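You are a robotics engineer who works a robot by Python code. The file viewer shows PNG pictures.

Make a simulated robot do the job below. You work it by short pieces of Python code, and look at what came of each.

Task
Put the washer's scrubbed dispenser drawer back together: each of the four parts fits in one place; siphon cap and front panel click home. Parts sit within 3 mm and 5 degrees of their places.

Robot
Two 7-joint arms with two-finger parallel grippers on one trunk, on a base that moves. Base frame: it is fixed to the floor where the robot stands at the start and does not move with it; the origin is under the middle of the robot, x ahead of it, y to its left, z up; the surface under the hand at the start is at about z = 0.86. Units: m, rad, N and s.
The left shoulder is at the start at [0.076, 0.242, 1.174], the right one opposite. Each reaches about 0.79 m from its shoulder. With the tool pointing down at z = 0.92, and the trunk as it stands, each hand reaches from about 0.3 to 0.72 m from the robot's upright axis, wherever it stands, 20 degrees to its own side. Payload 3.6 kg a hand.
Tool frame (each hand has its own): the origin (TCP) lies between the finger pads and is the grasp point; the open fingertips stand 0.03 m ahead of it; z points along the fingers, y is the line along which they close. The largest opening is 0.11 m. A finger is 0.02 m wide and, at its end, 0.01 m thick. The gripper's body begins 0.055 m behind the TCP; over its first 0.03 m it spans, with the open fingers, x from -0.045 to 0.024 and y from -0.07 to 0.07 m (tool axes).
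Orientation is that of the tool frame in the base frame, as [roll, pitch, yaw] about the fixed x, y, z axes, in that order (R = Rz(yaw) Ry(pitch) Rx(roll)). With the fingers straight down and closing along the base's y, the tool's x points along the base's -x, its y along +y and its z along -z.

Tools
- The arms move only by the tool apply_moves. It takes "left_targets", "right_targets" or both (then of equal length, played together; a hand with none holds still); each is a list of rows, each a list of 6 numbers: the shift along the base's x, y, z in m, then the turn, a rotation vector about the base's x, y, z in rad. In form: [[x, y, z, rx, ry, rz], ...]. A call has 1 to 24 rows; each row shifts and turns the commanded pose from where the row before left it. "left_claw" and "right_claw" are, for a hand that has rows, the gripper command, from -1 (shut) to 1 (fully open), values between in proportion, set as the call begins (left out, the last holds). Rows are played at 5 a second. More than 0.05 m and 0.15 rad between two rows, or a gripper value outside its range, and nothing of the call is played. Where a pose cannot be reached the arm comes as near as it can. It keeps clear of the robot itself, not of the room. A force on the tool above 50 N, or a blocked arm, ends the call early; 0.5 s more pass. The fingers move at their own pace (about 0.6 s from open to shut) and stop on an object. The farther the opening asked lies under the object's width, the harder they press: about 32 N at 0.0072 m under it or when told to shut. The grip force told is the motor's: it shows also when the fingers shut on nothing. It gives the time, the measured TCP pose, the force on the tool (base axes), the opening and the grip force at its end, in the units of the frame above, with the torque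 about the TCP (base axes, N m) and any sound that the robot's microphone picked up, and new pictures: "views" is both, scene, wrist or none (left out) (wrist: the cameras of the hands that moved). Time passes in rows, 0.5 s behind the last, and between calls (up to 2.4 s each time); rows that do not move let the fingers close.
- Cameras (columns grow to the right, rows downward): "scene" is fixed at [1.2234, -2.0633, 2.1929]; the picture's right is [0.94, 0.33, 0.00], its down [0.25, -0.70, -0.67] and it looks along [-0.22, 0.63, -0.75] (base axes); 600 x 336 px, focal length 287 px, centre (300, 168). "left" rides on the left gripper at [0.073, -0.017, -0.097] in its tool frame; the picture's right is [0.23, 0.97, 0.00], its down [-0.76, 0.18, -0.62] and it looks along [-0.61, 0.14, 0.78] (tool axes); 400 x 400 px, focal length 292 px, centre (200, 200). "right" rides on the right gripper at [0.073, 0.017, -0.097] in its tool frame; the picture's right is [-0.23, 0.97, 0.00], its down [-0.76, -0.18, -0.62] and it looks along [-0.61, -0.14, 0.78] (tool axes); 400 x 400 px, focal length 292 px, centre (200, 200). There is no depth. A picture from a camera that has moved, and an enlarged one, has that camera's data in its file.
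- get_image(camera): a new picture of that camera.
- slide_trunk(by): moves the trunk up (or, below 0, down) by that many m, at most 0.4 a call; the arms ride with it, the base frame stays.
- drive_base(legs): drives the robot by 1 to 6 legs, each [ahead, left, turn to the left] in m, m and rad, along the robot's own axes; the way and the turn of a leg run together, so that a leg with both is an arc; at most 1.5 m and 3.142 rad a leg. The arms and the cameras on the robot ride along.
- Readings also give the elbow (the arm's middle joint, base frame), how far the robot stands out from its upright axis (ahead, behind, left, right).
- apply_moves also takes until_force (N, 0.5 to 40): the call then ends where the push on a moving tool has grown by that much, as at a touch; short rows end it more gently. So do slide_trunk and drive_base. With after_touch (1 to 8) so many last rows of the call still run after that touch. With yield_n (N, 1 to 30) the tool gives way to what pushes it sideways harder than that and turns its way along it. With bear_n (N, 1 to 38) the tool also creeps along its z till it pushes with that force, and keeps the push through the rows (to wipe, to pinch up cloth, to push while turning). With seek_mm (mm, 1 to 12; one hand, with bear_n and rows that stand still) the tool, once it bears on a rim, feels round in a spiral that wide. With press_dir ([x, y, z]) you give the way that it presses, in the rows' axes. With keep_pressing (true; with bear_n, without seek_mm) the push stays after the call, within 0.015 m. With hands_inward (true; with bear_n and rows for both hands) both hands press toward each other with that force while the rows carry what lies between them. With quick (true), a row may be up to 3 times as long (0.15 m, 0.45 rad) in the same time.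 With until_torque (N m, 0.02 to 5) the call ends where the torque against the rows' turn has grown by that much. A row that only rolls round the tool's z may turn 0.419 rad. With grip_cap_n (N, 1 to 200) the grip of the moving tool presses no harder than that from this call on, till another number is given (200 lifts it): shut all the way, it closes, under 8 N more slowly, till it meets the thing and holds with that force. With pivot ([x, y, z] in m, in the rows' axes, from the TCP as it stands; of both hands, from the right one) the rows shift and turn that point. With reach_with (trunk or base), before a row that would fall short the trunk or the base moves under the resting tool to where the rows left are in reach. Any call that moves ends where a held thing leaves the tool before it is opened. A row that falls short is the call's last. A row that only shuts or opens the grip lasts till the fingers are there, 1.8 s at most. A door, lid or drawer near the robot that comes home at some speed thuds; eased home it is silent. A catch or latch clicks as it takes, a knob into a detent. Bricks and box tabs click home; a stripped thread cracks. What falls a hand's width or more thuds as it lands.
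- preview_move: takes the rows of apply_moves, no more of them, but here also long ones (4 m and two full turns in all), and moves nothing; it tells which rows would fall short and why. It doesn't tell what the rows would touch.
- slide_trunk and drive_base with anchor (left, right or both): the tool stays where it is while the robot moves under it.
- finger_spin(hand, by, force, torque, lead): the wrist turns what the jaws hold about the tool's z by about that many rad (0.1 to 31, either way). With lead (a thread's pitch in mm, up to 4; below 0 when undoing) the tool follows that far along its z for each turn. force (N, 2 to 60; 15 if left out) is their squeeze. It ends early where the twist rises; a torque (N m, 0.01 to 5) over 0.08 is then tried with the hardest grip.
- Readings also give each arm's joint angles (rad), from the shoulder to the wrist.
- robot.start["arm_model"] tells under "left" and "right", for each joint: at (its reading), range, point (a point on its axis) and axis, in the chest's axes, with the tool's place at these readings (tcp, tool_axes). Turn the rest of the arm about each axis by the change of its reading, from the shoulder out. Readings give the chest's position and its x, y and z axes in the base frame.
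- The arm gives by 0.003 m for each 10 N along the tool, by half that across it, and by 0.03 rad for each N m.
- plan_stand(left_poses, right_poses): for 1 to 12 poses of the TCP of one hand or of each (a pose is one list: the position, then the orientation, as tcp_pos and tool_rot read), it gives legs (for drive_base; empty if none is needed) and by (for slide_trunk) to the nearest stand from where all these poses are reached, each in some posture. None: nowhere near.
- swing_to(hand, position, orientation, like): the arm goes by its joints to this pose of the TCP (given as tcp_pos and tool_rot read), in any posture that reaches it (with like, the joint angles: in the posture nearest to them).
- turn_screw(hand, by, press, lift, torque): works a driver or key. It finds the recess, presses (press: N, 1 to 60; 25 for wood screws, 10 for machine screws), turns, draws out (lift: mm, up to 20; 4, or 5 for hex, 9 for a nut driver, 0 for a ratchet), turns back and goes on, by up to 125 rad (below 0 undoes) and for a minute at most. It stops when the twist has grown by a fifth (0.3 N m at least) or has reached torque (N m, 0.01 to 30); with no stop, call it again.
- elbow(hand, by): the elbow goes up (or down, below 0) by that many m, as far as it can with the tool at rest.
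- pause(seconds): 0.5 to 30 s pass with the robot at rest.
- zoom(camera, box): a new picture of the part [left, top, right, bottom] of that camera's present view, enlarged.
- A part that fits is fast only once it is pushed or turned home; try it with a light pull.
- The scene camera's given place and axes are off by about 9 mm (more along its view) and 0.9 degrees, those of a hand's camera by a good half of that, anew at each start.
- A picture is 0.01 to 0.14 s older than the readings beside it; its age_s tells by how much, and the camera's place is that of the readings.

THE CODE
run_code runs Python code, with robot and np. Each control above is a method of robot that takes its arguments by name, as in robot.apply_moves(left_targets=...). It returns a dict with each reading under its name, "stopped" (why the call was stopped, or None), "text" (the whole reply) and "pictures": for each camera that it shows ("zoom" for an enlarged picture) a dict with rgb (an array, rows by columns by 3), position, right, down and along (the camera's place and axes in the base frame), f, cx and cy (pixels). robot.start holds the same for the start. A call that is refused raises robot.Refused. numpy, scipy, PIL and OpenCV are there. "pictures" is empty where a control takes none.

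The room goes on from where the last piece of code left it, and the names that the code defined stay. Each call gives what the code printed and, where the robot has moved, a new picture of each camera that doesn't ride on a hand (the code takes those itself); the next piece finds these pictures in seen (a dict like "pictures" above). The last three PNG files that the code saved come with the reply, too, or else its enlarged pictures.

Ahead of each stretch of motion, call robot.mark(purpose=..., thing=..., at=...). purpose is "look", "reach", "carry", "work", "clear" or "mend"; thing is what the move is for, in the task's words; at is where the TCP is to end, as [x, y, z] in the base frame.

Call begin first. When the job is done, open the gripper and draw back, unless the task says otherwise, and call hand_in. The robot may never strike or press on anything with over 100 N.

Request:
begin()

```text
The code runs in /workdir/runs/start0.
time: 0.0
left_tcp_pos: [0.4506, 0.2473, 1.1895]
left_tool_rot: [-3.141, 0.0, -3.14]
left_contact_force: [0.5, -0.3, -0.7]
left_moment: [0.0, -0.01, -0.01]
left_gripper_width: 0.1098
left_finger_force: 0.0
left_joint angles: [2.334, 0.848, -1.709, 1.768, 2.847, -2.265, 1.766]
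left_elbow: [0.2673, 0.4569, 1.3025]
right_tcp_pos: [0.4824, -0.1474, 1.1178]
right_tool_rot: [-3.141, -0.001, 3.141]
right_contact_force: [0.1, -0.3, 0.1]
right_moment: [-0.01, -0.02, 0.0]
right_gripper_width: 0.11
right_finger_force: 0.1
right_joint angles: [2.203, 0.585, -1.784, 1.712, -1.794, 1.918, -2.676]
right_elbow: [0.3233, -0.3898, 1.2947]
trunk travel left (down, up): [-0.29, 0.473]
robot x, y, heading: [0.0013, -0.0038, -0.003]
stands out: [0.538, 0.271, 0.526, 0.459]
chest position: [0.0564, -0.0005, 1.1773]
chest axes: [[0.9876, 0.0, -0.1571], [0.0, 1.0, 0.0], [0.1571, 0.0, 0.9876]]
at 0 s; pictures: scene
```

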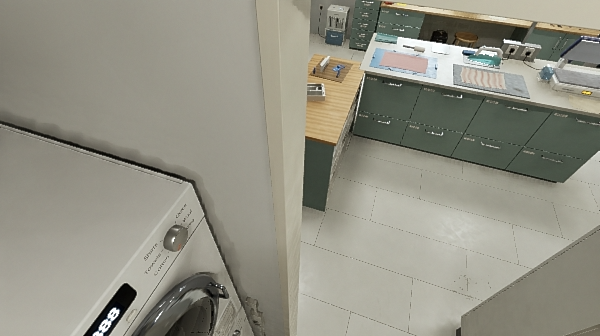

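```python
from PIL import Image
print(robot.start.keys())
print(robot.start['arm_model'])
def save(p,name,s=1):
    im=Image.fromarray(p['rgb'].astype('uint8'))
    if s!=1: im=im.resize((int(im.width*s),int(im.height*s)),Image.LANCZOS)
    im.save(name)
z=robot.zoom(camera='scene',box=[290,40,380,110])
print(z['text'])
save(z['pictures']['zoom'],'z.png')
L=robot.get_image(camera='left')['pictures']['left']; R=robot.get_image(camera='right')['pictures']['right']
save(L,'l.png',2);save(R,'r.png',2)
print({k:v for k,v in L.items() if k!='rgb'})
print({k:v for k,v in R.items() if k!='rgb'})
```

```text
dict_keys(['stopped', 'text', 'time', 'left_tcp_pos', 'left_tool_rot', 'left_contact_force', 'left_moment', 'left_gripper_width', 'left_finger_force', 'left_joint angles', 'left_elbow', 'right_tcp_pos', 'right_tool_rot', 'right_contact_force', 'right_moment', 'right_gripper_width', 'right_finger_force', 'right_joint angles', 'right_elbow', 'trunk travel left (down, up)', 'robot x, y, heading', 'stands out', 'chest position', 'chest axes', 'pictures', 'arm_model'])
{'left': {'at': [2.33403, 0.84753, -1.70833, 1.76732, 2.84681, -2.26544, 1.76558], 'range': [[-1.15192, 2.96706], [-0.40143, 2.56563], [-2.56563, 2.56563], [0.03491, 2.51327], [-2.86234, 2.86234], [-2.86234, 2.86234], [-3.00197, 3.00197]], 'point': [[0.0193, 0.1736, 0.0002], [0.0193, 0.2417, 0.0002], [0.064, 0.3118, 0.043], [0.1868, 0.4564, 0.1551], [0.2525, 0.4014, 0.1998], [0.3555, 0.2468, 0.2619], [0.3641, 0.2467, 0.2076]], 'axis': [[0.0, -1.0, 0.0], [-0.6917, 0.0, 0.7222], [-0.478, -0.7496, -0.4578], [0.6109, 0.0908, -0.7865], [-0.5256, 0.7894, -0.3172], [-0.918, 0.1669, 0.3597], [-0.1578, 0.0005, 0.9875]], 'slides': [False, False, False, False, False, False, False], 'tcp': [0.3855, 0.2467, 0.0743], 'tool_axes':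 [[-0.9875, -0.0011, -0.1578], [-0.001, 1.0, -0.0007], [0.1578, -0.0005, -0.9875]]}, 'right': {'at': [2.20226, 0.58486, -1.78285, 1.71217, -1.79472, 1.91829, -2.67542], 'range': [[-1.15192, 2.96706], [-0.40143, 2.56563], [-2.56563, 2.56563], [0.03491, 2.51327], [-2.86234, 2.86234], [-2.86234, 2.86234], [-3.00197, 3.00197]], 'point': [[0.0193, -0.1737, 0.0002], [0.0193, -0.2418, 0.0002], [0.0823, -0.2934, 0.0463], [0.2455, -0.3902, 0.1582], [0.3096, -0.3213, 0.1802], [0.3996, -0.148, 0.1955], [0.4082, -0.148, 0.1412]], 'axis': [[0.0, -1.0, 0.0], [0.5908, 0.0, -0.8068], [0.6728, -0.5521, 0.4926], [-0.4838, 0.1755, 0.8574], [0.4594, 0.8848, 0.0781], [-0.3062, 0.7733, -0.5552], [0.1569, -0.0002, -0.9876]], 'slides': [False, False, False, False, False, False, False], 'tcp': [0.4294, -0.148, 0.0079], 'tool_axes': [[-0.9876, -0.0004, -0.1569], [-0.0004, 1.0, -0.0002], [0.1569, -0.0002, -0.9876]]}}
4.80 times; it has an f, cx and cy of its own
{'position': array([0.3767, 0.2298, 1.2865]), 'right': array([-2.291e-01,  9.734e-01, -1.000e-04]), 'down': array([0.7619, 0.1794, 0.6223]), 'along': array([ 0.6058,  0.1425, -0.7828]), 'f': 292.3, 'cx': 200.0, 'cy': 200.0, 'age_s': 0.04}
{'position': array([ 0.4094, -0.1298,  1.2134]), 'right': array([ 2.269e-01,  9.739e-01, -9.000e-04]), 'down': array([ 0.7615, -0.1768,  0.6237]), 'along': array([ 0.6073, -0.1422, -0.7817]), 'f': 292.3, 'cx': 200.0, 'cy': 200.0, 'age_s': 0.03}
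at 0 s; pictures: z.png, l.png, r.png
```

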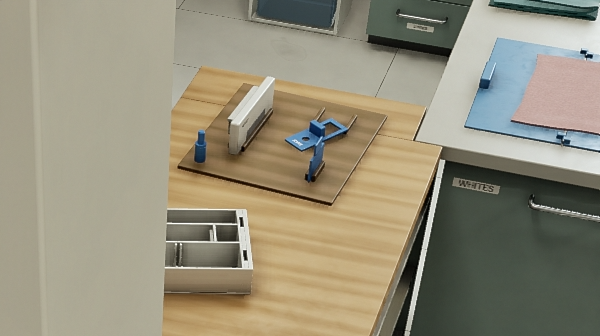

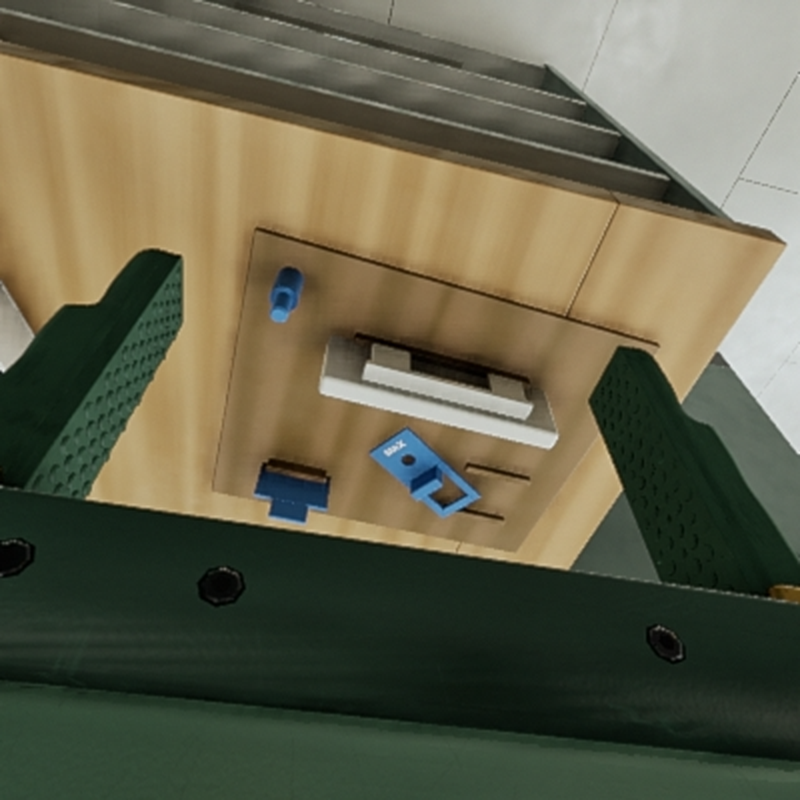

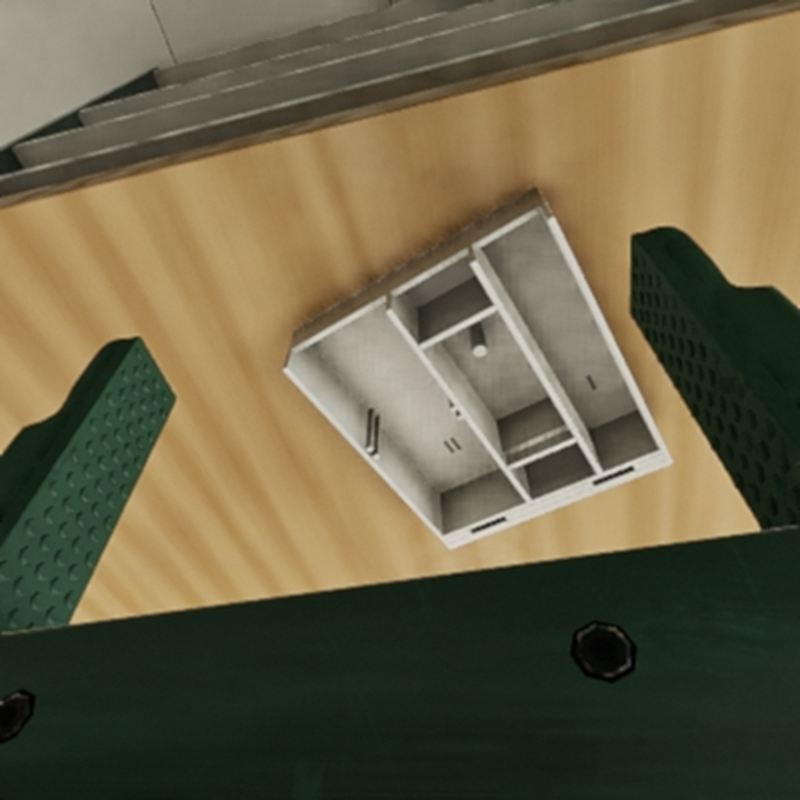

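```python
def Z(cam,box,name,s=1):
    z=robot.zoom(camera=cam,box=box); p=z['pictures']['zoom']; save(p,name,s); return p
zr=Z('right',[135,80,345,290],'zr.png',1)
zl=Z('left',[100,100,300,300],'zl.png',1)
zs=Z('scene',[305,50,355,105],'zs.png',1)
for p in (zr,zl,zs): print(p['rgb'].shape,{k:v for k,v in p.items() if k!='rgb'})
```

```text
(400, 400, 3) {'position': array([ 0.4094, -0.1298,  1.2134]), 'right': array([ 2.269e-01,  9.739e-01, -9.000e-04]), 'down': array([ 0.7615, -0.1768,  0.6237]), 'along': array([ 0.6073, -0.1422, -0.7817]), 'f': 556.7, 'cx': 123.8, 'cy': 228.6, 'age_s': 0.03}
(400, 400, 3) {'position': array([0.3767, 0.2298, 1.2865]), 'right': array([-2.291e-01,  9.734e-01, -1.000e-04]), 'down': array([0.7619, 0.1794, 0.6223]), 'along': array([ 0.6058,  0.1425, -0.7828]), 'f': 584.5, 'cx': 200.0, 'cy': 200.0, 'age_s': 0.04}
(336, 600, 3) {'position': array([ 1.2234, -2.0633,  2.1929]), 'right': array([0.9427, 0.3337, 0.    ]), 'down': array([ 0.2487, -0.7026, -0.6667]), 'along': array([-0.2225,  0.6285, -0.7454]), 'f': 1755.2, 'cx': 116.7, 'cy': 720.9, 'age_s': 0.108}
at 0 s; pictures: zr.png, zl.png, zs.png
```

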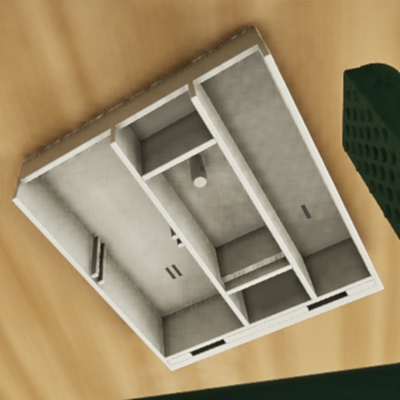

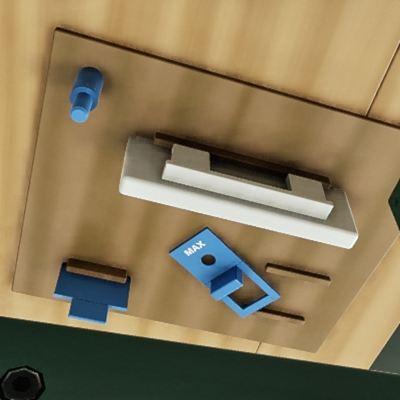

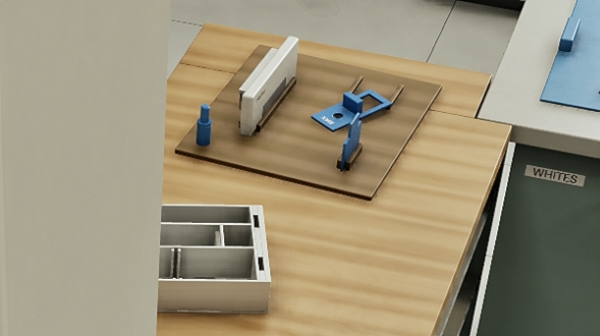

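```python
import cv2, pickle
def mosaic(cam,box,k=5):
    # returns picture dict at k x resolution
    x0,y0,x1,y1=box
    W,H=(600,336) if cam=='scene' else (400,400)
    tw,th=W/k,H/k
    nx=int(np.ceil((x1-x0)/tw-1e-6)); ny=int(np.ceil((y1-y0)/th-1e-6))
    x0=min(x0,W-nx*tw); y0=min(y0,H-ny*th)
    out=np.zeros((ny*H,nx*W,3),np.uint8); first=None
    for j in range(ny):
        for i in range(nx):
            p=robot.zoom(camera=cam,box=[x0+i*tw,y0+j*th,x0+(i+1)*tw,y0+(j+1)*th])['pictures']['zoom']
            if first is None: first=dict(p)
            else:
                ex=first['cx']-i*W-p['cx']; ey=first['cy']-j*H-p['cy']
                if abs(ex)>0.3 or abs(ey)>0.3: print('tile off',i,j,ex,ey)
            out[j*H:(j+1)*H,i*W:(i+1)*W]=p['rgb']
    first['rgb']=out
    return first
R0=mosaic('right',[120,80,360,320],5); save(R0,'R0.png')
L0=mosaic('left',[100,110,340,270],5); save(L0,'L0.png')
S0=mosaic('scene',[280,50,380,106],6); save(S0,'S0.png',2)
for p in (R0,L0,S0): print(p['rgb'].shape,{k:v for k,v in p.items() if k!='rgb'})
```

```text
(1200, 1200, 3) {'position': array([ 0.4094, -0.1298,  1.2134]), 'right': array([ 2.269e-01,  9.739e-01, -9.000e-04]), 'down': array([ 0.7615, -0.1768,  0.6237]), 'along': array([ 0.6073, -0.1422, -0.7817]), 'f': 1461.3, 'cx': 400.0, 'cy': 600.0, 'age_s': 0.03}
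(800, 1200, 3) {'position': array([0.3767, 0.2298, 1.2865]), 'right': array([-2.291e-01,  9.734e-01, -1.000e-04]), 'down': array([0.7619, 0.1794, 0.6223]), 'along': array([ 0.6058,  0.1425, -0.7828]), 'f': 1461.3, 'cx': 500.0, 'cy': 450.0, 'age_s': 0.04}
(336, 600, 3) {'position': array([ 1.2234, -2.0633,  2.1929]), 'right': array([0.9427, 0.3337, 0.    ]), 'down': array([ 0.2487, -0.7026, -0.6667]), 'along': array([-0.2225,  0.6285, -0.7454]), 'f': 1723.8, 'cx': 120.0, 'cy': 708.0, 'age_s': 0.108}
at 0 s; pictures: R0.png, L0.png, S0.png
```

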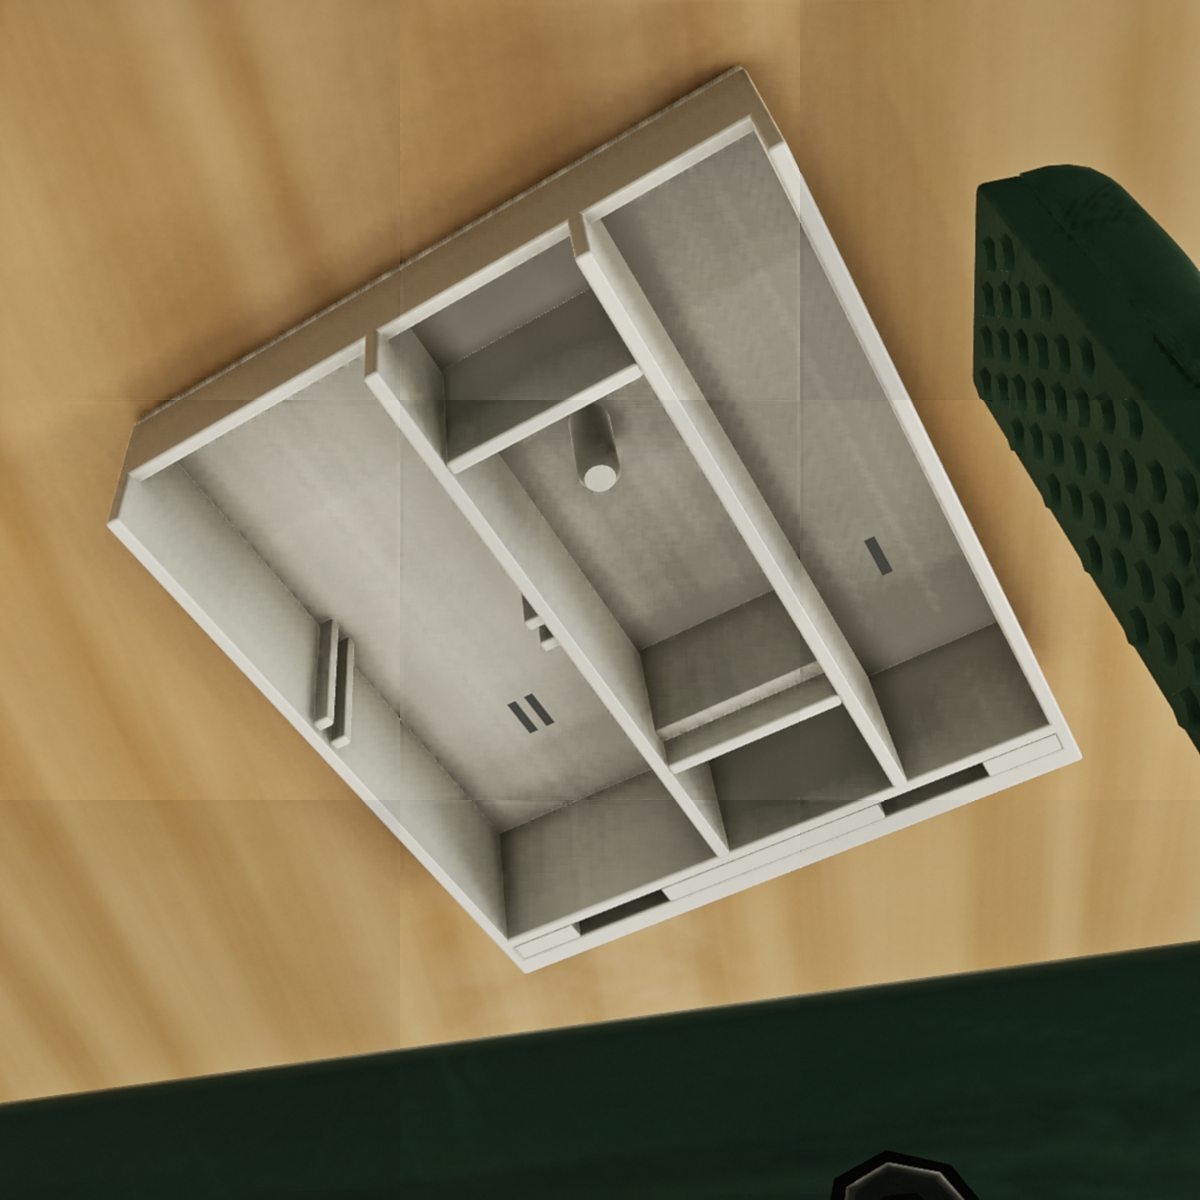

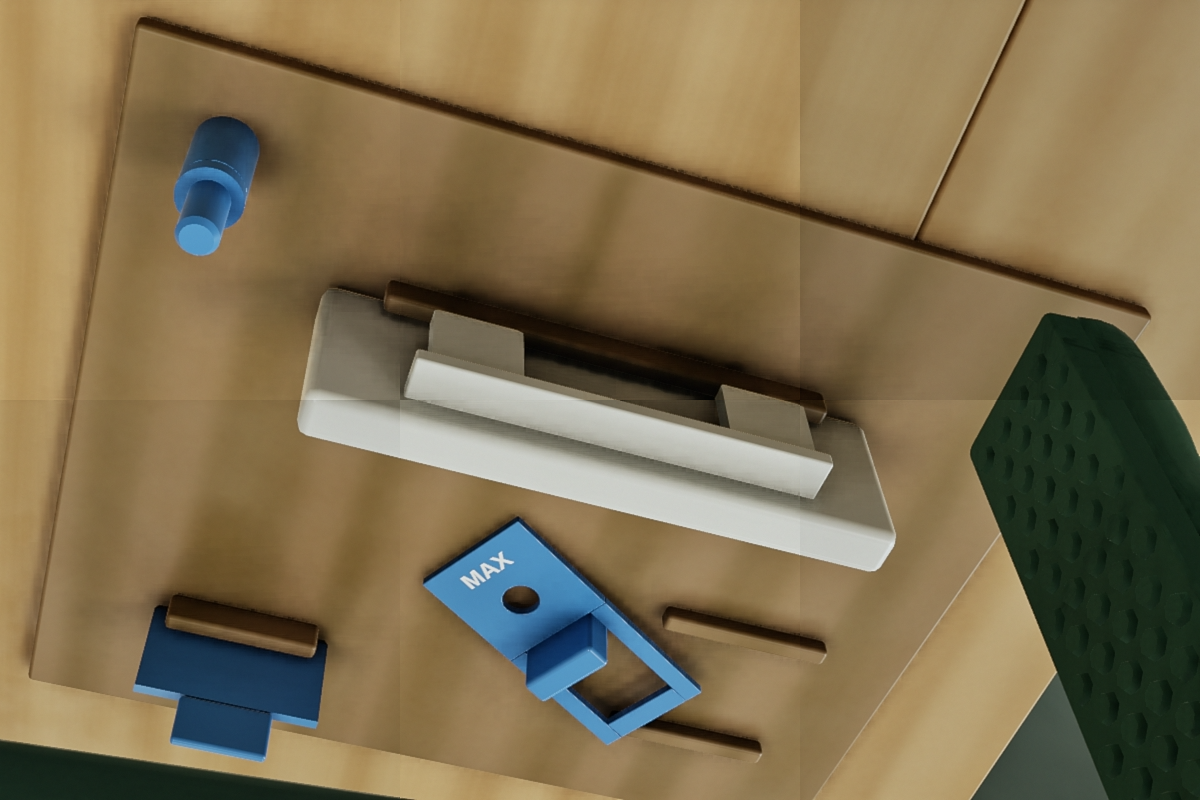

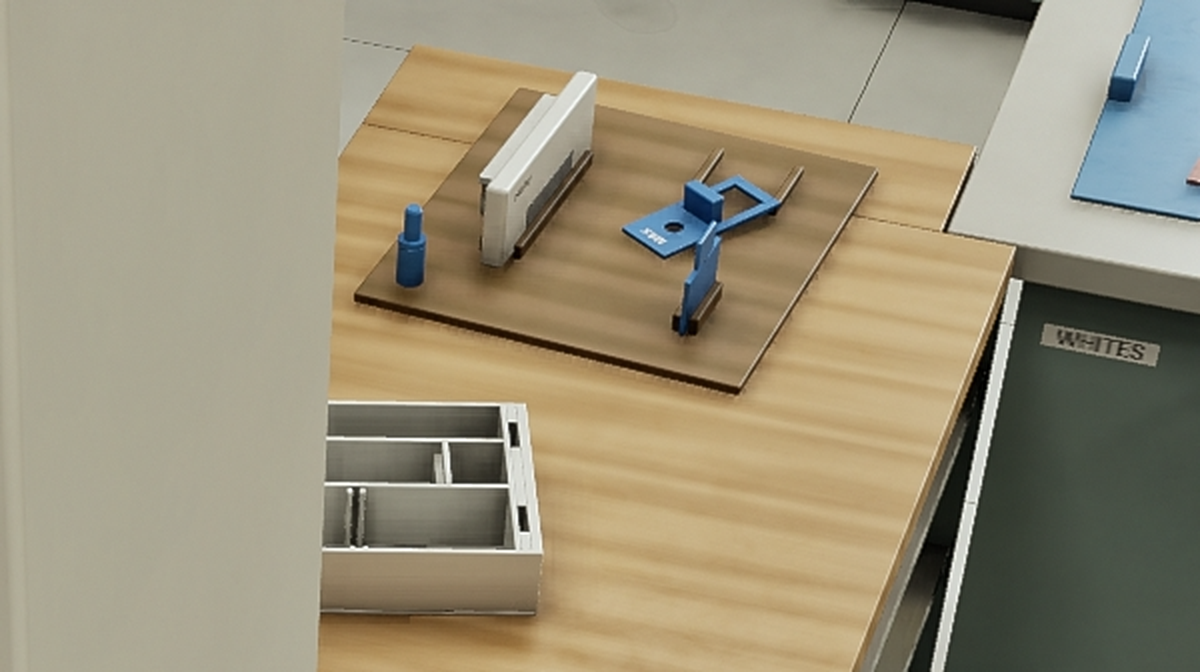

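```python
np.set_printoptions(precision=4,suppress=True,linewidth=150)
from scipy.spatial.transform import Rotation as Rot
from scipy.optimize import least_squares
def ray(p,u,v):
    d=p['along']+p['right']*(u-p['cx'])/p['f']+p['down']*(v-p['cy'])/p['f']; return np.array(p['position']),d/np.linalg.norm(d)
def onz(p,u,v,z):
    o,d=ray(p,u,v); return o+d*(z-o[2])/d[2]
def proj(p,X):
    d=np.asarray(X)-p['position']; w=d@p['along']
    return np.stack([p['cx']+p['f']*(d@p['right'])/w,p['cy']+p['f']*(d@p['down'])/w],-1)
def tri(*obs):
    A=np.zeros((3,3));b=np.zeros(3);rs=[]
    for p,u,v in obs:
        o,d=ray(p,u,v);M=np.eye(3)-np.outer(d,d);A+=M;b+=M@o;rs.append((o,M))
    X=np.linalg.solve(A,b);return X,[round(float(np.linalg.norm(M@(X-o))*1000),2) for o,M in rs]
def height(p,base,top,z0):
    B=onz(p,*base,z0); r=least_squares(lambda h:proj(p,B+[0,0,h[0]])-top,[0.05]); return B,r.x,r.fun
print('drawer corners')
print(height(R0,(741,67),(783,143),0.862)); print(height(R0,(135,425),(108,523),0.862))
for z in (0.912,):
    P={n:onz(R0,*uv,z) for n,uv in dict(nl=(783,143),nr=(108,523),fr=(526,973),fl=(1082,757),s1a=(579,924),s1b=(662,889),s1c=(670,900),s1d=(581,936),s2a=(879,804),s2b=(983,763),s2c=(990,775),s2d=(885,817),w1a=(366,377),w1b=(377,372),w2a=(577,258),w2b=(589,252),c1a=(450,463),c1b=(638,364),c1c=(643,373),c1d=(455,473),c2a=(671,765),c2b=(836,695),c2c=(841,704),c2d=(676,773)).items()}
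    for k,v in P.items(): print(k,v)
print('mat')
for uv in [(140,20),(1150,315),(30,678)]: print(onz(L0,*uv,0.866))
print(tri((L0,140,20),(S0,355/2,293/2)));print(tri((L0,1150,315),(S0,520/2,87/2)));print(tri((L0,30,678),(S0,740/2,387/2)))
print(tri((R0,526,973),(S0,543/2,552/2)));print(tri((R0,1082,757),(S0,526/2,404/2)))
print('cap',height(L0,(226,146),(198,238),0.866))
print('cap top',tri((L0,198,238),(S0,413/2,207/2)))
```

```text
drawer corners
(array([ 0.5426, -0.0777,  0.862 ]), array([0.048]), array([-1.0357,  0.5551]))
(array([ 0.6043, -0.252 ,  0.862 ]), array([0.0473]), array([0.6411, 0.1725]))
nl [ 0.5416 -0.0779  0.912 ]
nr [ 0.6025 -0.251   0.912 ]
fr [ 0.807  -0.1798  0.912 ]
fl [ 0.7445 -0.0062  0.912 ]
s1a [ 0.7859 -0.1589  0.912 ]
s1b [ 0.7749 -0.131   0.912 ]
s1c [ 0.7807 -0.1291  0.912 ]
s1d [ 0.792  -0.1592  0.912 ]
s2a [ 0.7512 -0.0637  0.912 ]
s2b [ 0.7405 -0.0339  0.912 ]
s2c [ 0.7461 -0.0319  0.912 ]
s2d [ 0.7573 -0.0621  0.912 ]
w1a [ 0.5764 -0.1772  0.912 ]
w1b [ 0.5757 -0.1744  0.912 ]
w2a [ 0.5577 -0.1242  0.912 ]
w2b [ 0.5569 -0.1214  0.912 ]
c1a [ 0.6044 -0.1629  0.912 ]
c1b [ 0.5874 -0.1144  0.912 ]
c1c [ 0.5901 -0.1136  0.912 ]
c1d [ 0.6076 -0.1623  0.912 ]
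c2a [ 0.7209 -0.122   0.912 ]
c2b [ 0.7039 -0.0742  0.912 ]
c2c [ 0.7077 -0.0729  0.912 ]
c2d [ 0.7245 -0.1209  0.912 ]
mat
[0.5674 0.1645 0.866 ]
[0.5936 0.5095 0.866 ]
[0.8663 0.1424 0.866 ]
(array([0.5501, 0.1542, 0.8569]), [21.87, 21.87])
(array([0.573 , 0.489 , 0.8668]), [21.79, 21.79])
(array([0.843 , 0.1329, 0.8601]), [22.62, 22.62])
(array([ 0.782 , -0.1885,  0.9116]), [18.67, 18.67])
(array([ 0.7202, -0.0228,  0.9128]), [19.2, 19.2])
cap (array([0.6027, 0.1942, 0.866 ]), array([0.0568]), array([-1.2558, -0.4014]))
cap top (array([0.5821, 0.1845, 0.9188]), [22.3, 22.3])
at 0 s; pictures: none, as the robot has not moved
```

```python
LF0=mosaic('left',[0,0,400,400],4); RF0=mosaic('right',[0,0,400,400],4)
print('table edge',onz(R,0,208/2,0.86),onz(R,400,12/2,0.86),onz(L,0,53/2,0.86),onz(L,785/2,243/2,0.86))
print('cab floor',onz(R,155/2,68/2,0.0),onz(L,547/2,65/2,0.0))
print('panel',height(L0,(328,288),(303,390),0.866),height(L0,(862,425),(895,532),0.866))
for uv in [(303,392),(298,433),(877,572),(896,535)]: print(onz(L0,*uv,0.931))
print('div',height(L0,(157,605),(134,684),0.866),height(L0,(327,642),(319,720),0.866))
for uv in [(171,738),(266,755),(265,761)]: print(onz(L0,*uv,0.927))
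print('max')
for uv in [(519,519),(423,583),(610,745),(702,691),(520,599)]: print(onz(L0,*uv,0.871))
for uv in [(527,686),(590,648),(607,663),(544,702)]: print(onz(L0,*uv,0.893))
def pose(x,y,z,yawdeg): return [x,y,z,np.pi,0,np.pi+np.radians(yawdeg)]
poses=[pose(.603,.194,.935,10),pose(.62,-.13,.935,19),pose(.62,-.13,1.02,19),
       pose(.82,.2,.94,-94),pose(.82,.2,1.03,-94),pose(.68,-.185,.94,-71),pose(.68,-.185,1.02,-71),
       pose(.77,.34,.90,-45),pose(.655,-.12,.94,-71),
       pose(.68,.33,.94,-94),pose(.78,-.09,.94,-71),pose(.78,-.09,1.02,-71)]
print(robot.plan_stand(left_poses=poses)['text'])
M0=mosaic('left',[180,200,260,266],6); save(M0,'M0.png',1.5)
save(LF0,'LF0.png',0.75)
z=Z('scene',[328,58,352,80],'zs.png',1.5)
```

```text
table edge [ 0.4818 -0.3988  0.86  ] [0.4854 0.0597 0.86  ] [ 0.4916 -0.0034  0.86  ] [0.4891 0.5599 0.86  ]
cab floor [ 0.4946 -0.6106  0.    ] [0.5027 0.551  0.    ]
panel (array([0.6474, 0.2338, 0.866 ]), array([0.059]), array([7.2289, 1.245 ])) (array([0.6608, 0.4315, 0.866 ]), array([0.0581]), array([ 0.9335, -0.2971]))
[0.6437 0.2316 0.931 ]
[0.6596 0.2324 0.931 ]
[0.6736 0.4285 0.931 ]
[0.6567 0.4282 0.931 ]
div (array([0.8111, 0.1905, 0.866 ]), array([0.0427]), array([2.2721, 0.5922])) (array([0.8164, 0.2603, 0.866 ]), array([0.0417]), array([-1.938 , -0.2479]))
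[0.8165 0.2073 0.927 ]
[0.818  0.2431 0.927 ]
[0.8216 0.2431 0.927 ]
max
[0.729 0.32  0.871]
[0.7699 0.2913 0.871 ]
[0.8461 0.3891 0.871 ]
[0.8042 0.4171 0.871 ]
[0.7697 0.3304 0.871 ]
[0.7946 0.3391 0.893 ]
[0.7682 0.3575 0.893 ]
[0.7747 0.3662 0.893 ]
[0.8021 0.3479 0.893 ]
legs: [[0.225, -0.075, 0.0], [0.0, 0.0, -0.262]]
by: 0.0
tile off 1 0 -0.30000000000001137 0.0
at 0 s; pictures: scene, M0.png, LF0.png, zs.png
```

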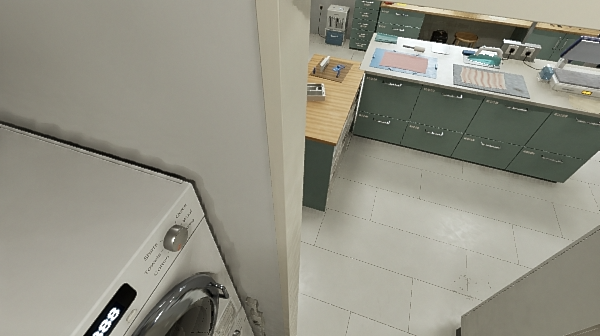

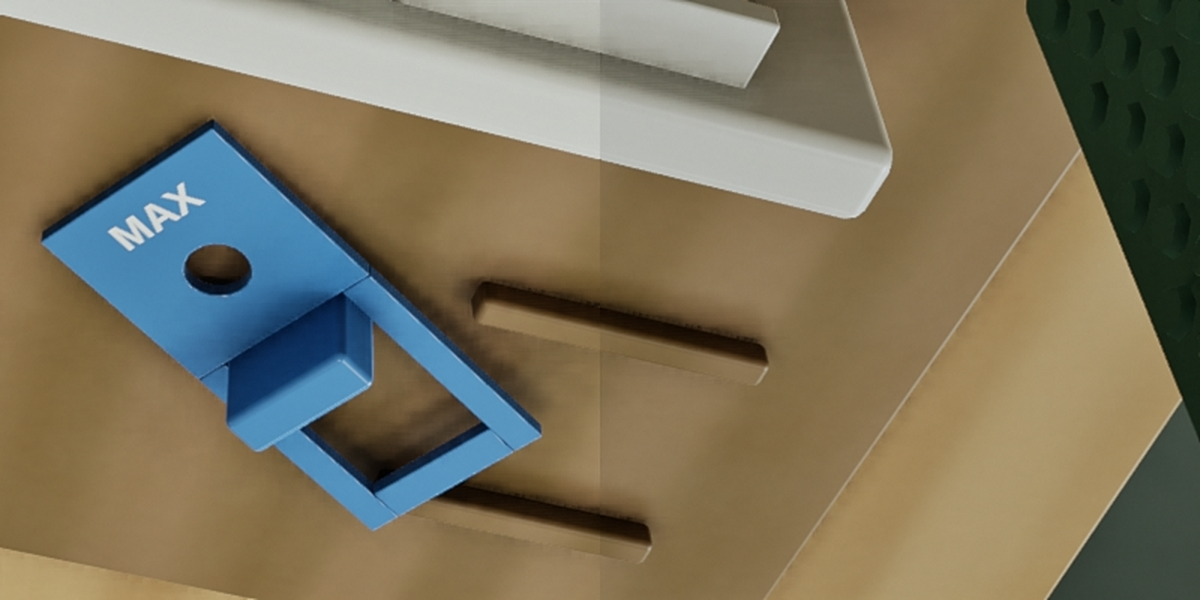

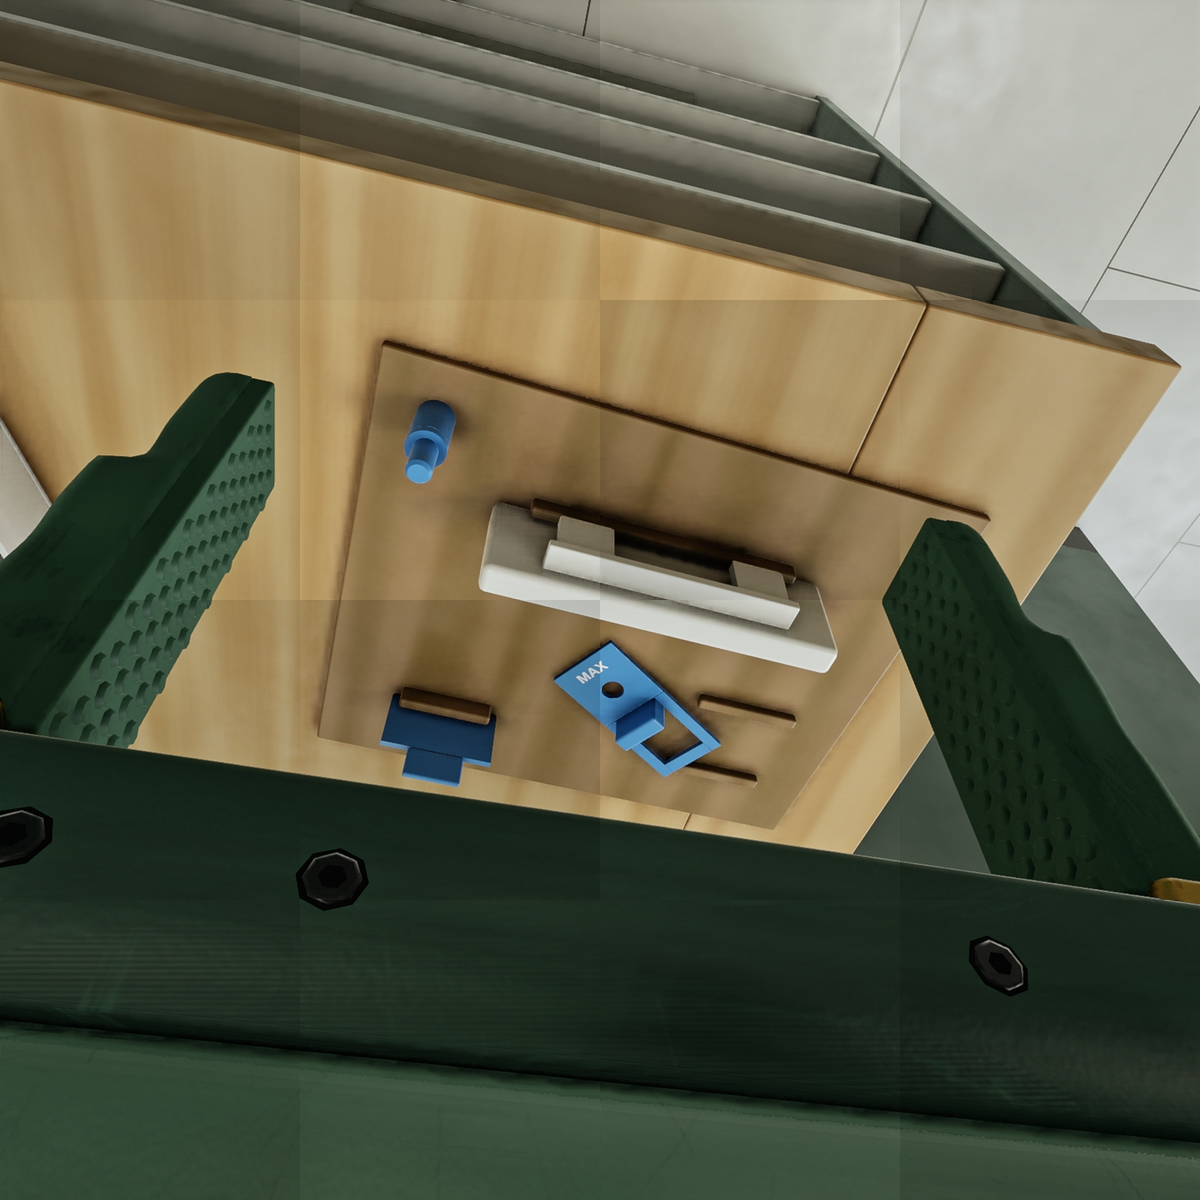

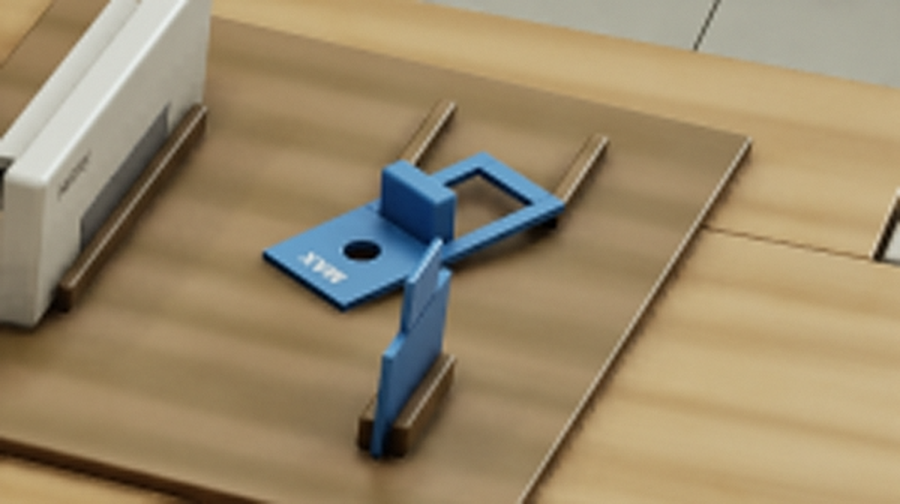

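```python
AM=robot.start['arm_model']
def fk(hand,q):
    m=AM[hand]; Rr=np.eye(3); t=np.zeros(3); pts=[]
    for i in range(7):
        a=np.array(m['axis'][i]);a/=np.linalg.norm(a);p=np.array(m['point'][i])
        pts.append(Rr@p+t)
        Ri=Rot.from_rotvec(a*(q[i]-m['at'][i])).as_matrix()
        t=t+Rr@(p-Ri@p);Rr=Rr@Ri
    return Rr@np.array(m['tcp'])+t, Rr@np.array(m['tool_axes']).T, pts
for q4 in (0.035,0.3,0.5,0.7,0.9,1.1):
    q=np.array(AM['left']['at']);q[3]=q4;_,_,pts=fk('left',q);print(q4,np.linalg.norm(pts[5]-pts[1]))
for x in (0.62,0.64,0.66,0.68,0.70,0.74,0.78):
    for yaw in (0,-90):
        print(x,yaw,robot.plan_stand(left_poses=[pose(x,0.24,0.94,yaw)])['text'].replace('\n',' '))
for x in (0.64,0.66,0.68,0.72,0.8):
    print(x,robot.preview_move(left_targets=[[x-0.4506,0,0.94-1.1895,0,0,-1.5]])['text'])
```

```text
0.035 0.6008538783839785
0.3 0.6019220850087653
0.5 0.5957462564006369
0.7 0.5836276834904242
0.9 0.565688075924092
1.1 0.5421077074177452
0.62 0 legs: [[0.075, 0.0, 0.0]] by: 0.0
0.62 -90 legs: [[0.075, 0.0, 0.0]] by: 0.0
0.64 0 legs: [[0.075, 0.0, 0.0]] by: -0.1
0.64 -90 legs: [[0.075, 0.0, 0.0]] by: -0.1
0.66 0 legs: [[0.075, 0.0, 0.0]] by: -0.1
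0.66 -90 legs: [[0.075, 0.0, 0.0]] by: -0.1
0.68 0 legs: [[0.15, 0.0, 0.0]] by: 0.0
0.68 -90 legs: [[0.15, 0.0, 0.0]] by: 0.0
0.7 0 legs: [[0.15, 0.0, 0.0]] by: 0.0
0.7 -90 legs: [[0.15, 0.0, 0.0]] by: 0.0
0.74 0 legs: [[0.15, 0.0, 0.0]] by: -0.1
0.74 -90 legs: [[0.15, 0.0, 0.0]] by: -0.1
0.78 0 legs: [[0.225, 0.0, 0.0]] by: 0.0
0.78 -90 legs: [[0.225, 0.0, 0.0]] by: 0.0
0.64 every row is in reach
0.66 every row is in reach
0.68 every row is in reach
0.72 left hand would fall short: row 1 (row 1: the arm is stretched; short by 0.053 m and 0.227 rad; the last pose is in reach with the trunk moved by -0.15 m; with reach_with the robot looks for a place from which the rows are in reach)
0.8 left hand would fall short: row 1 (row 1: the arm is stretched; short by 0.15 m and 0.524 rad; no clear posture reaches the last pose from here; it does with the base 0.2 m ahead and 0.0 to the left; with reach_with the robot looks for a place from which the rows are in reach)
at 0 s; pictures: scene
```

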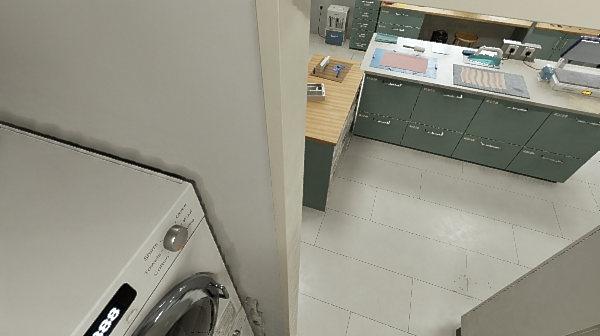

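```python
ST=robot.start
def show(r,hands=('left',)):
    global ST; ST=r
    print('t',r['time'],'stopped:',r['stopped'])
    for h in hands:
        print(h,np.array(r[h+'_tcp_pos']),np.array(r[h+'_tool_rot']),'F',r[h+'_contact_force'],'M',r[h+'_moment'],'w',r[h+'_gripper_width'],'g',r[h+'_finger_force'],'\n   q',r[h+'_joint angles'],'elbow',r[h+'_elbow'])
    for k in r:
        if k not in robot.start: print(k,':',r[k])
robot.mark(purpose='reach',thing='siphon cap',at=[0.62,0.137,1.19])
r=robot.drive_base(legs=[[0.17,-0.11,0]]); print(r['text']); ST=r
LF1=mosaic('left',[0,0,400,320],5); RF1=mosaic('right',[0,0,400,320],5)
save(LF1,'LF1.png',0.6);save(RF1,'RF1.png',0.6)
```

```text
time: 2.9
left_tcp_pos: [0.6203, 0.1378, 1.1899]
left_tool_rot: [-3.141, 0.0, -3.14]
left_contact_force: [-0.5, 0.0, -0.2]
left_moment: [-0.02, -0.02, -0.03]
left_gripper_width: 0.1098
left_finger_force: 0.1
left_joint angles: [2.335, 0.848, -1.709, 1.766, 2.848, -2.267, 1.765]
left_elbow: [0.4375, 0.3483, 1.3018]
right_tcp_pos: [0.6533, -0.2561, 1.1167]
right_tool_rot: [-3.141, -0.002, -3.141]
right_contact_force: [0.1, -0.1, 1.3]
right_moment: [-0.04, -0.03, -0.05]
right_gripper_width: 0.11
right_finger_force: 0.0
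right_joint angles: [2.203, 0.585, -1.784, 1.71, -1.794, 1.918, -2.677]
right_elbow: [0.4978, -0.4999, 1.293]
trunk travel left (down, up): [-0.29, 0.473]
robot x, y, heading: [0.1696, -0.1069, 0.005]
stands out: [0.538, 0.318, 0.526, 0.459]
chest position: [0.2282, -0.11, 1.1757]
chest axes: [[0.9877, 0.0007, -0.1566], [-0.0007, 1.0, 0.0], [0.1566, 0.0001, 0.9877]]
at 3 s; pictures: scene, LF1.png, RF1.png
```

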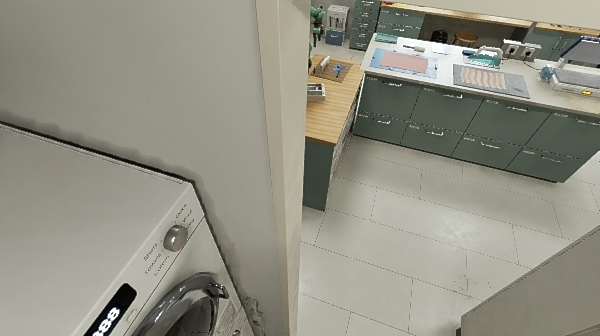

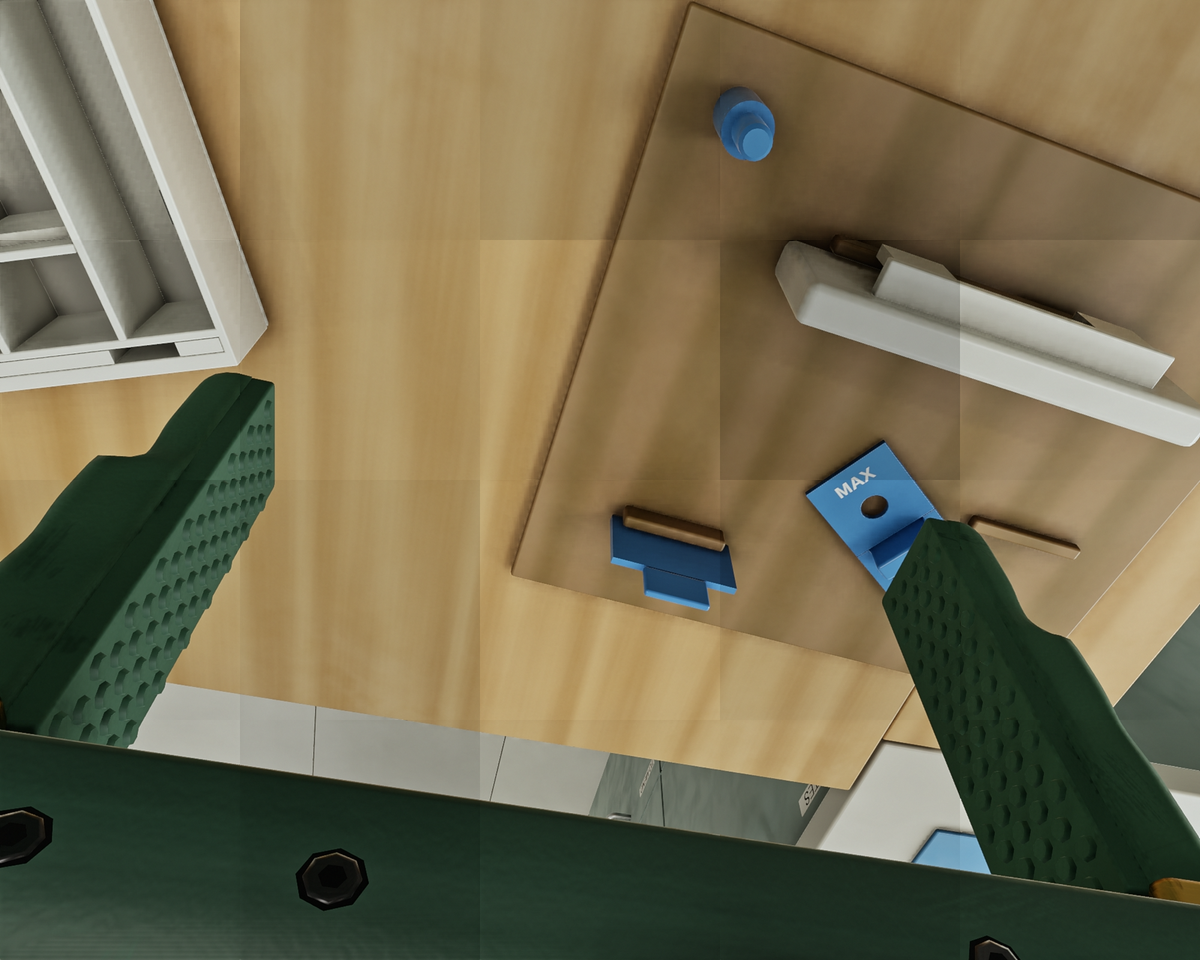

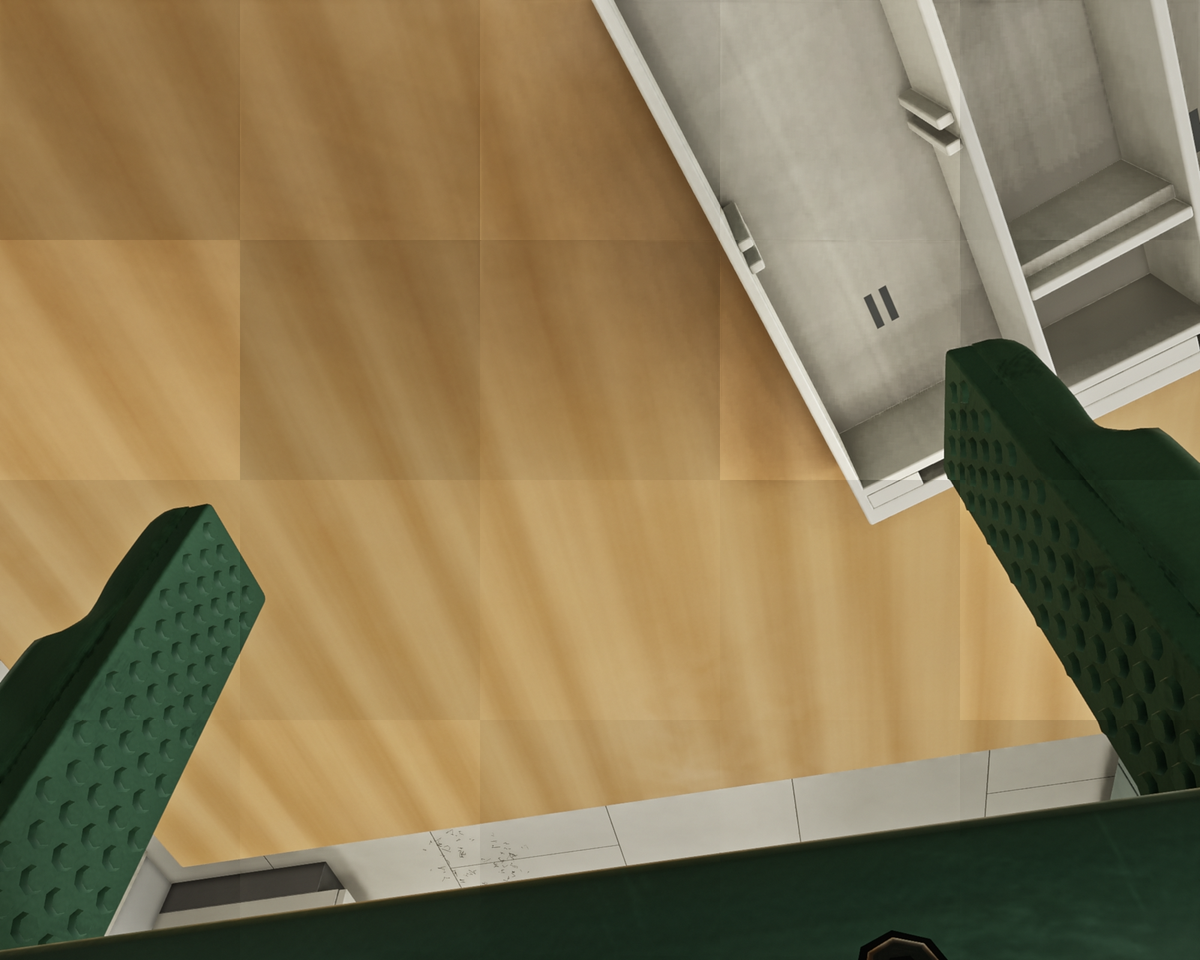

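```python
ST1=ST
robot.mark(purpose='reach',thing='siphon cap',at=[0.62,0.138,1.09])
r=robot.slide_trunk(by=-0.1); print(r['text']); ST=r; ST2=r
LF2=mosaic('left',[0,0,400,320],5); RF2=mosaic('right',[0,0,400,320],5)
save(LF2,'LF2.png',0.6);save(RF2,'RF2.png',0.6)
for p in (LF1,RF1,LF2,RF2): print({k:v for k,v in p.items() if k!='rgb'})
```

```text
time: 4.7
left_tcp_pos: [0.6196, 0.1384, 1.0898]
left_tool_rot: [-3.139, 0.002, -3.14]
left_contact_force: [-0.1, 0.0, 0.3]
left_moment: [-0.04, -0.03, -0.02]
left_gripper_width: 0.1098
left_finger_force: 0.1
left_joint angles: [2.756, 0.866, -2.032, 1.909, 2.864, -2.032, 1.613]
left_elbow: [0.4322, 0.3538, 1.2377]
right_tcp_pos: [0.6534, -0.2567, 1.0184]
right_tool_rot: [3.141, 0.004, -3.14]
right_contact_force: [-0.7, 0.1, 0.4]
right_moment: [0.01, -0.01, -0.03]
right_gripper_width: 0.11
right_finger_force: 0.2
right_joint angles: [2.328, 0.644, -1.737, 1.873, -1.787, 1.93, -2.569]
right_elbow: [0.5226, -0.5199, 1.1929]
trunk travel left (down, up): [-0.19, 0.573]
robot x, y, heading: [0.1693, -0.1068, 0.005]
stands out: [0.538, 0.318, 0.537, 0.471]
chest position: [0.2662, -0.1099, 1.0759]
chest axes: [[0.9645, 0.0007, -0.264], [-0.0008, 1.0, -0.0001], [0.264, 0.0003, 0.9645]]
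{'position': array([0.5476, 0.1195, 1.2878]), 'right': array([-0.2266,  0.9739, -0.0002]), 'down': array([0.7617, 0.1774, 0.6232]), 'along': array([ 0.607 ,  0.1411, -0.7821]), 'f': 1461.3, 'cx': 1000.0, 'cy': 1000.0, 'age_s': 0.048}
{'position': array([ 0.5815, -0.2397,  1.2139]), 'right': array([ 0.2261,  0.9741, -0.0008]), 'down': array([ 0.7623, -0.1765,  0.6228]), 'along': array([ 0.6065, -0.1415, -0.7824]), 'f': 1461.3, 'cx': 1000.0, 'cy': 1000.0, 'age_s': 0.038}
{'position': array([0.5474, 0.1198, 1.1878]), 'right': array([-0.2277,  0.9737, -0.    ]), 'down': array([0.7606, 0.1779, 0.6243]), 'along': array([ 0.608 ,  0.1422, -0.7811]), 'f': 1461.3, 'cx': 1000.0, 'cy': 1000.0, 'age_s': 0.035}
{'position': array([ 0.5787, -0.2393,  1.1151]), 'right': array([0.2247, 0.9744, 0.0028]), 'down': array([ 0.7608, -0.1773,  0.6242]), 'along': array([ 0.6087, -0.1381, -0.7813]), 'f': 1461.3, 'cx': 1000.0, 'cy': 1000.0, 'age_s': 0.025}
at 5 s; pictures: scene, LF2.png, RF2.png
```

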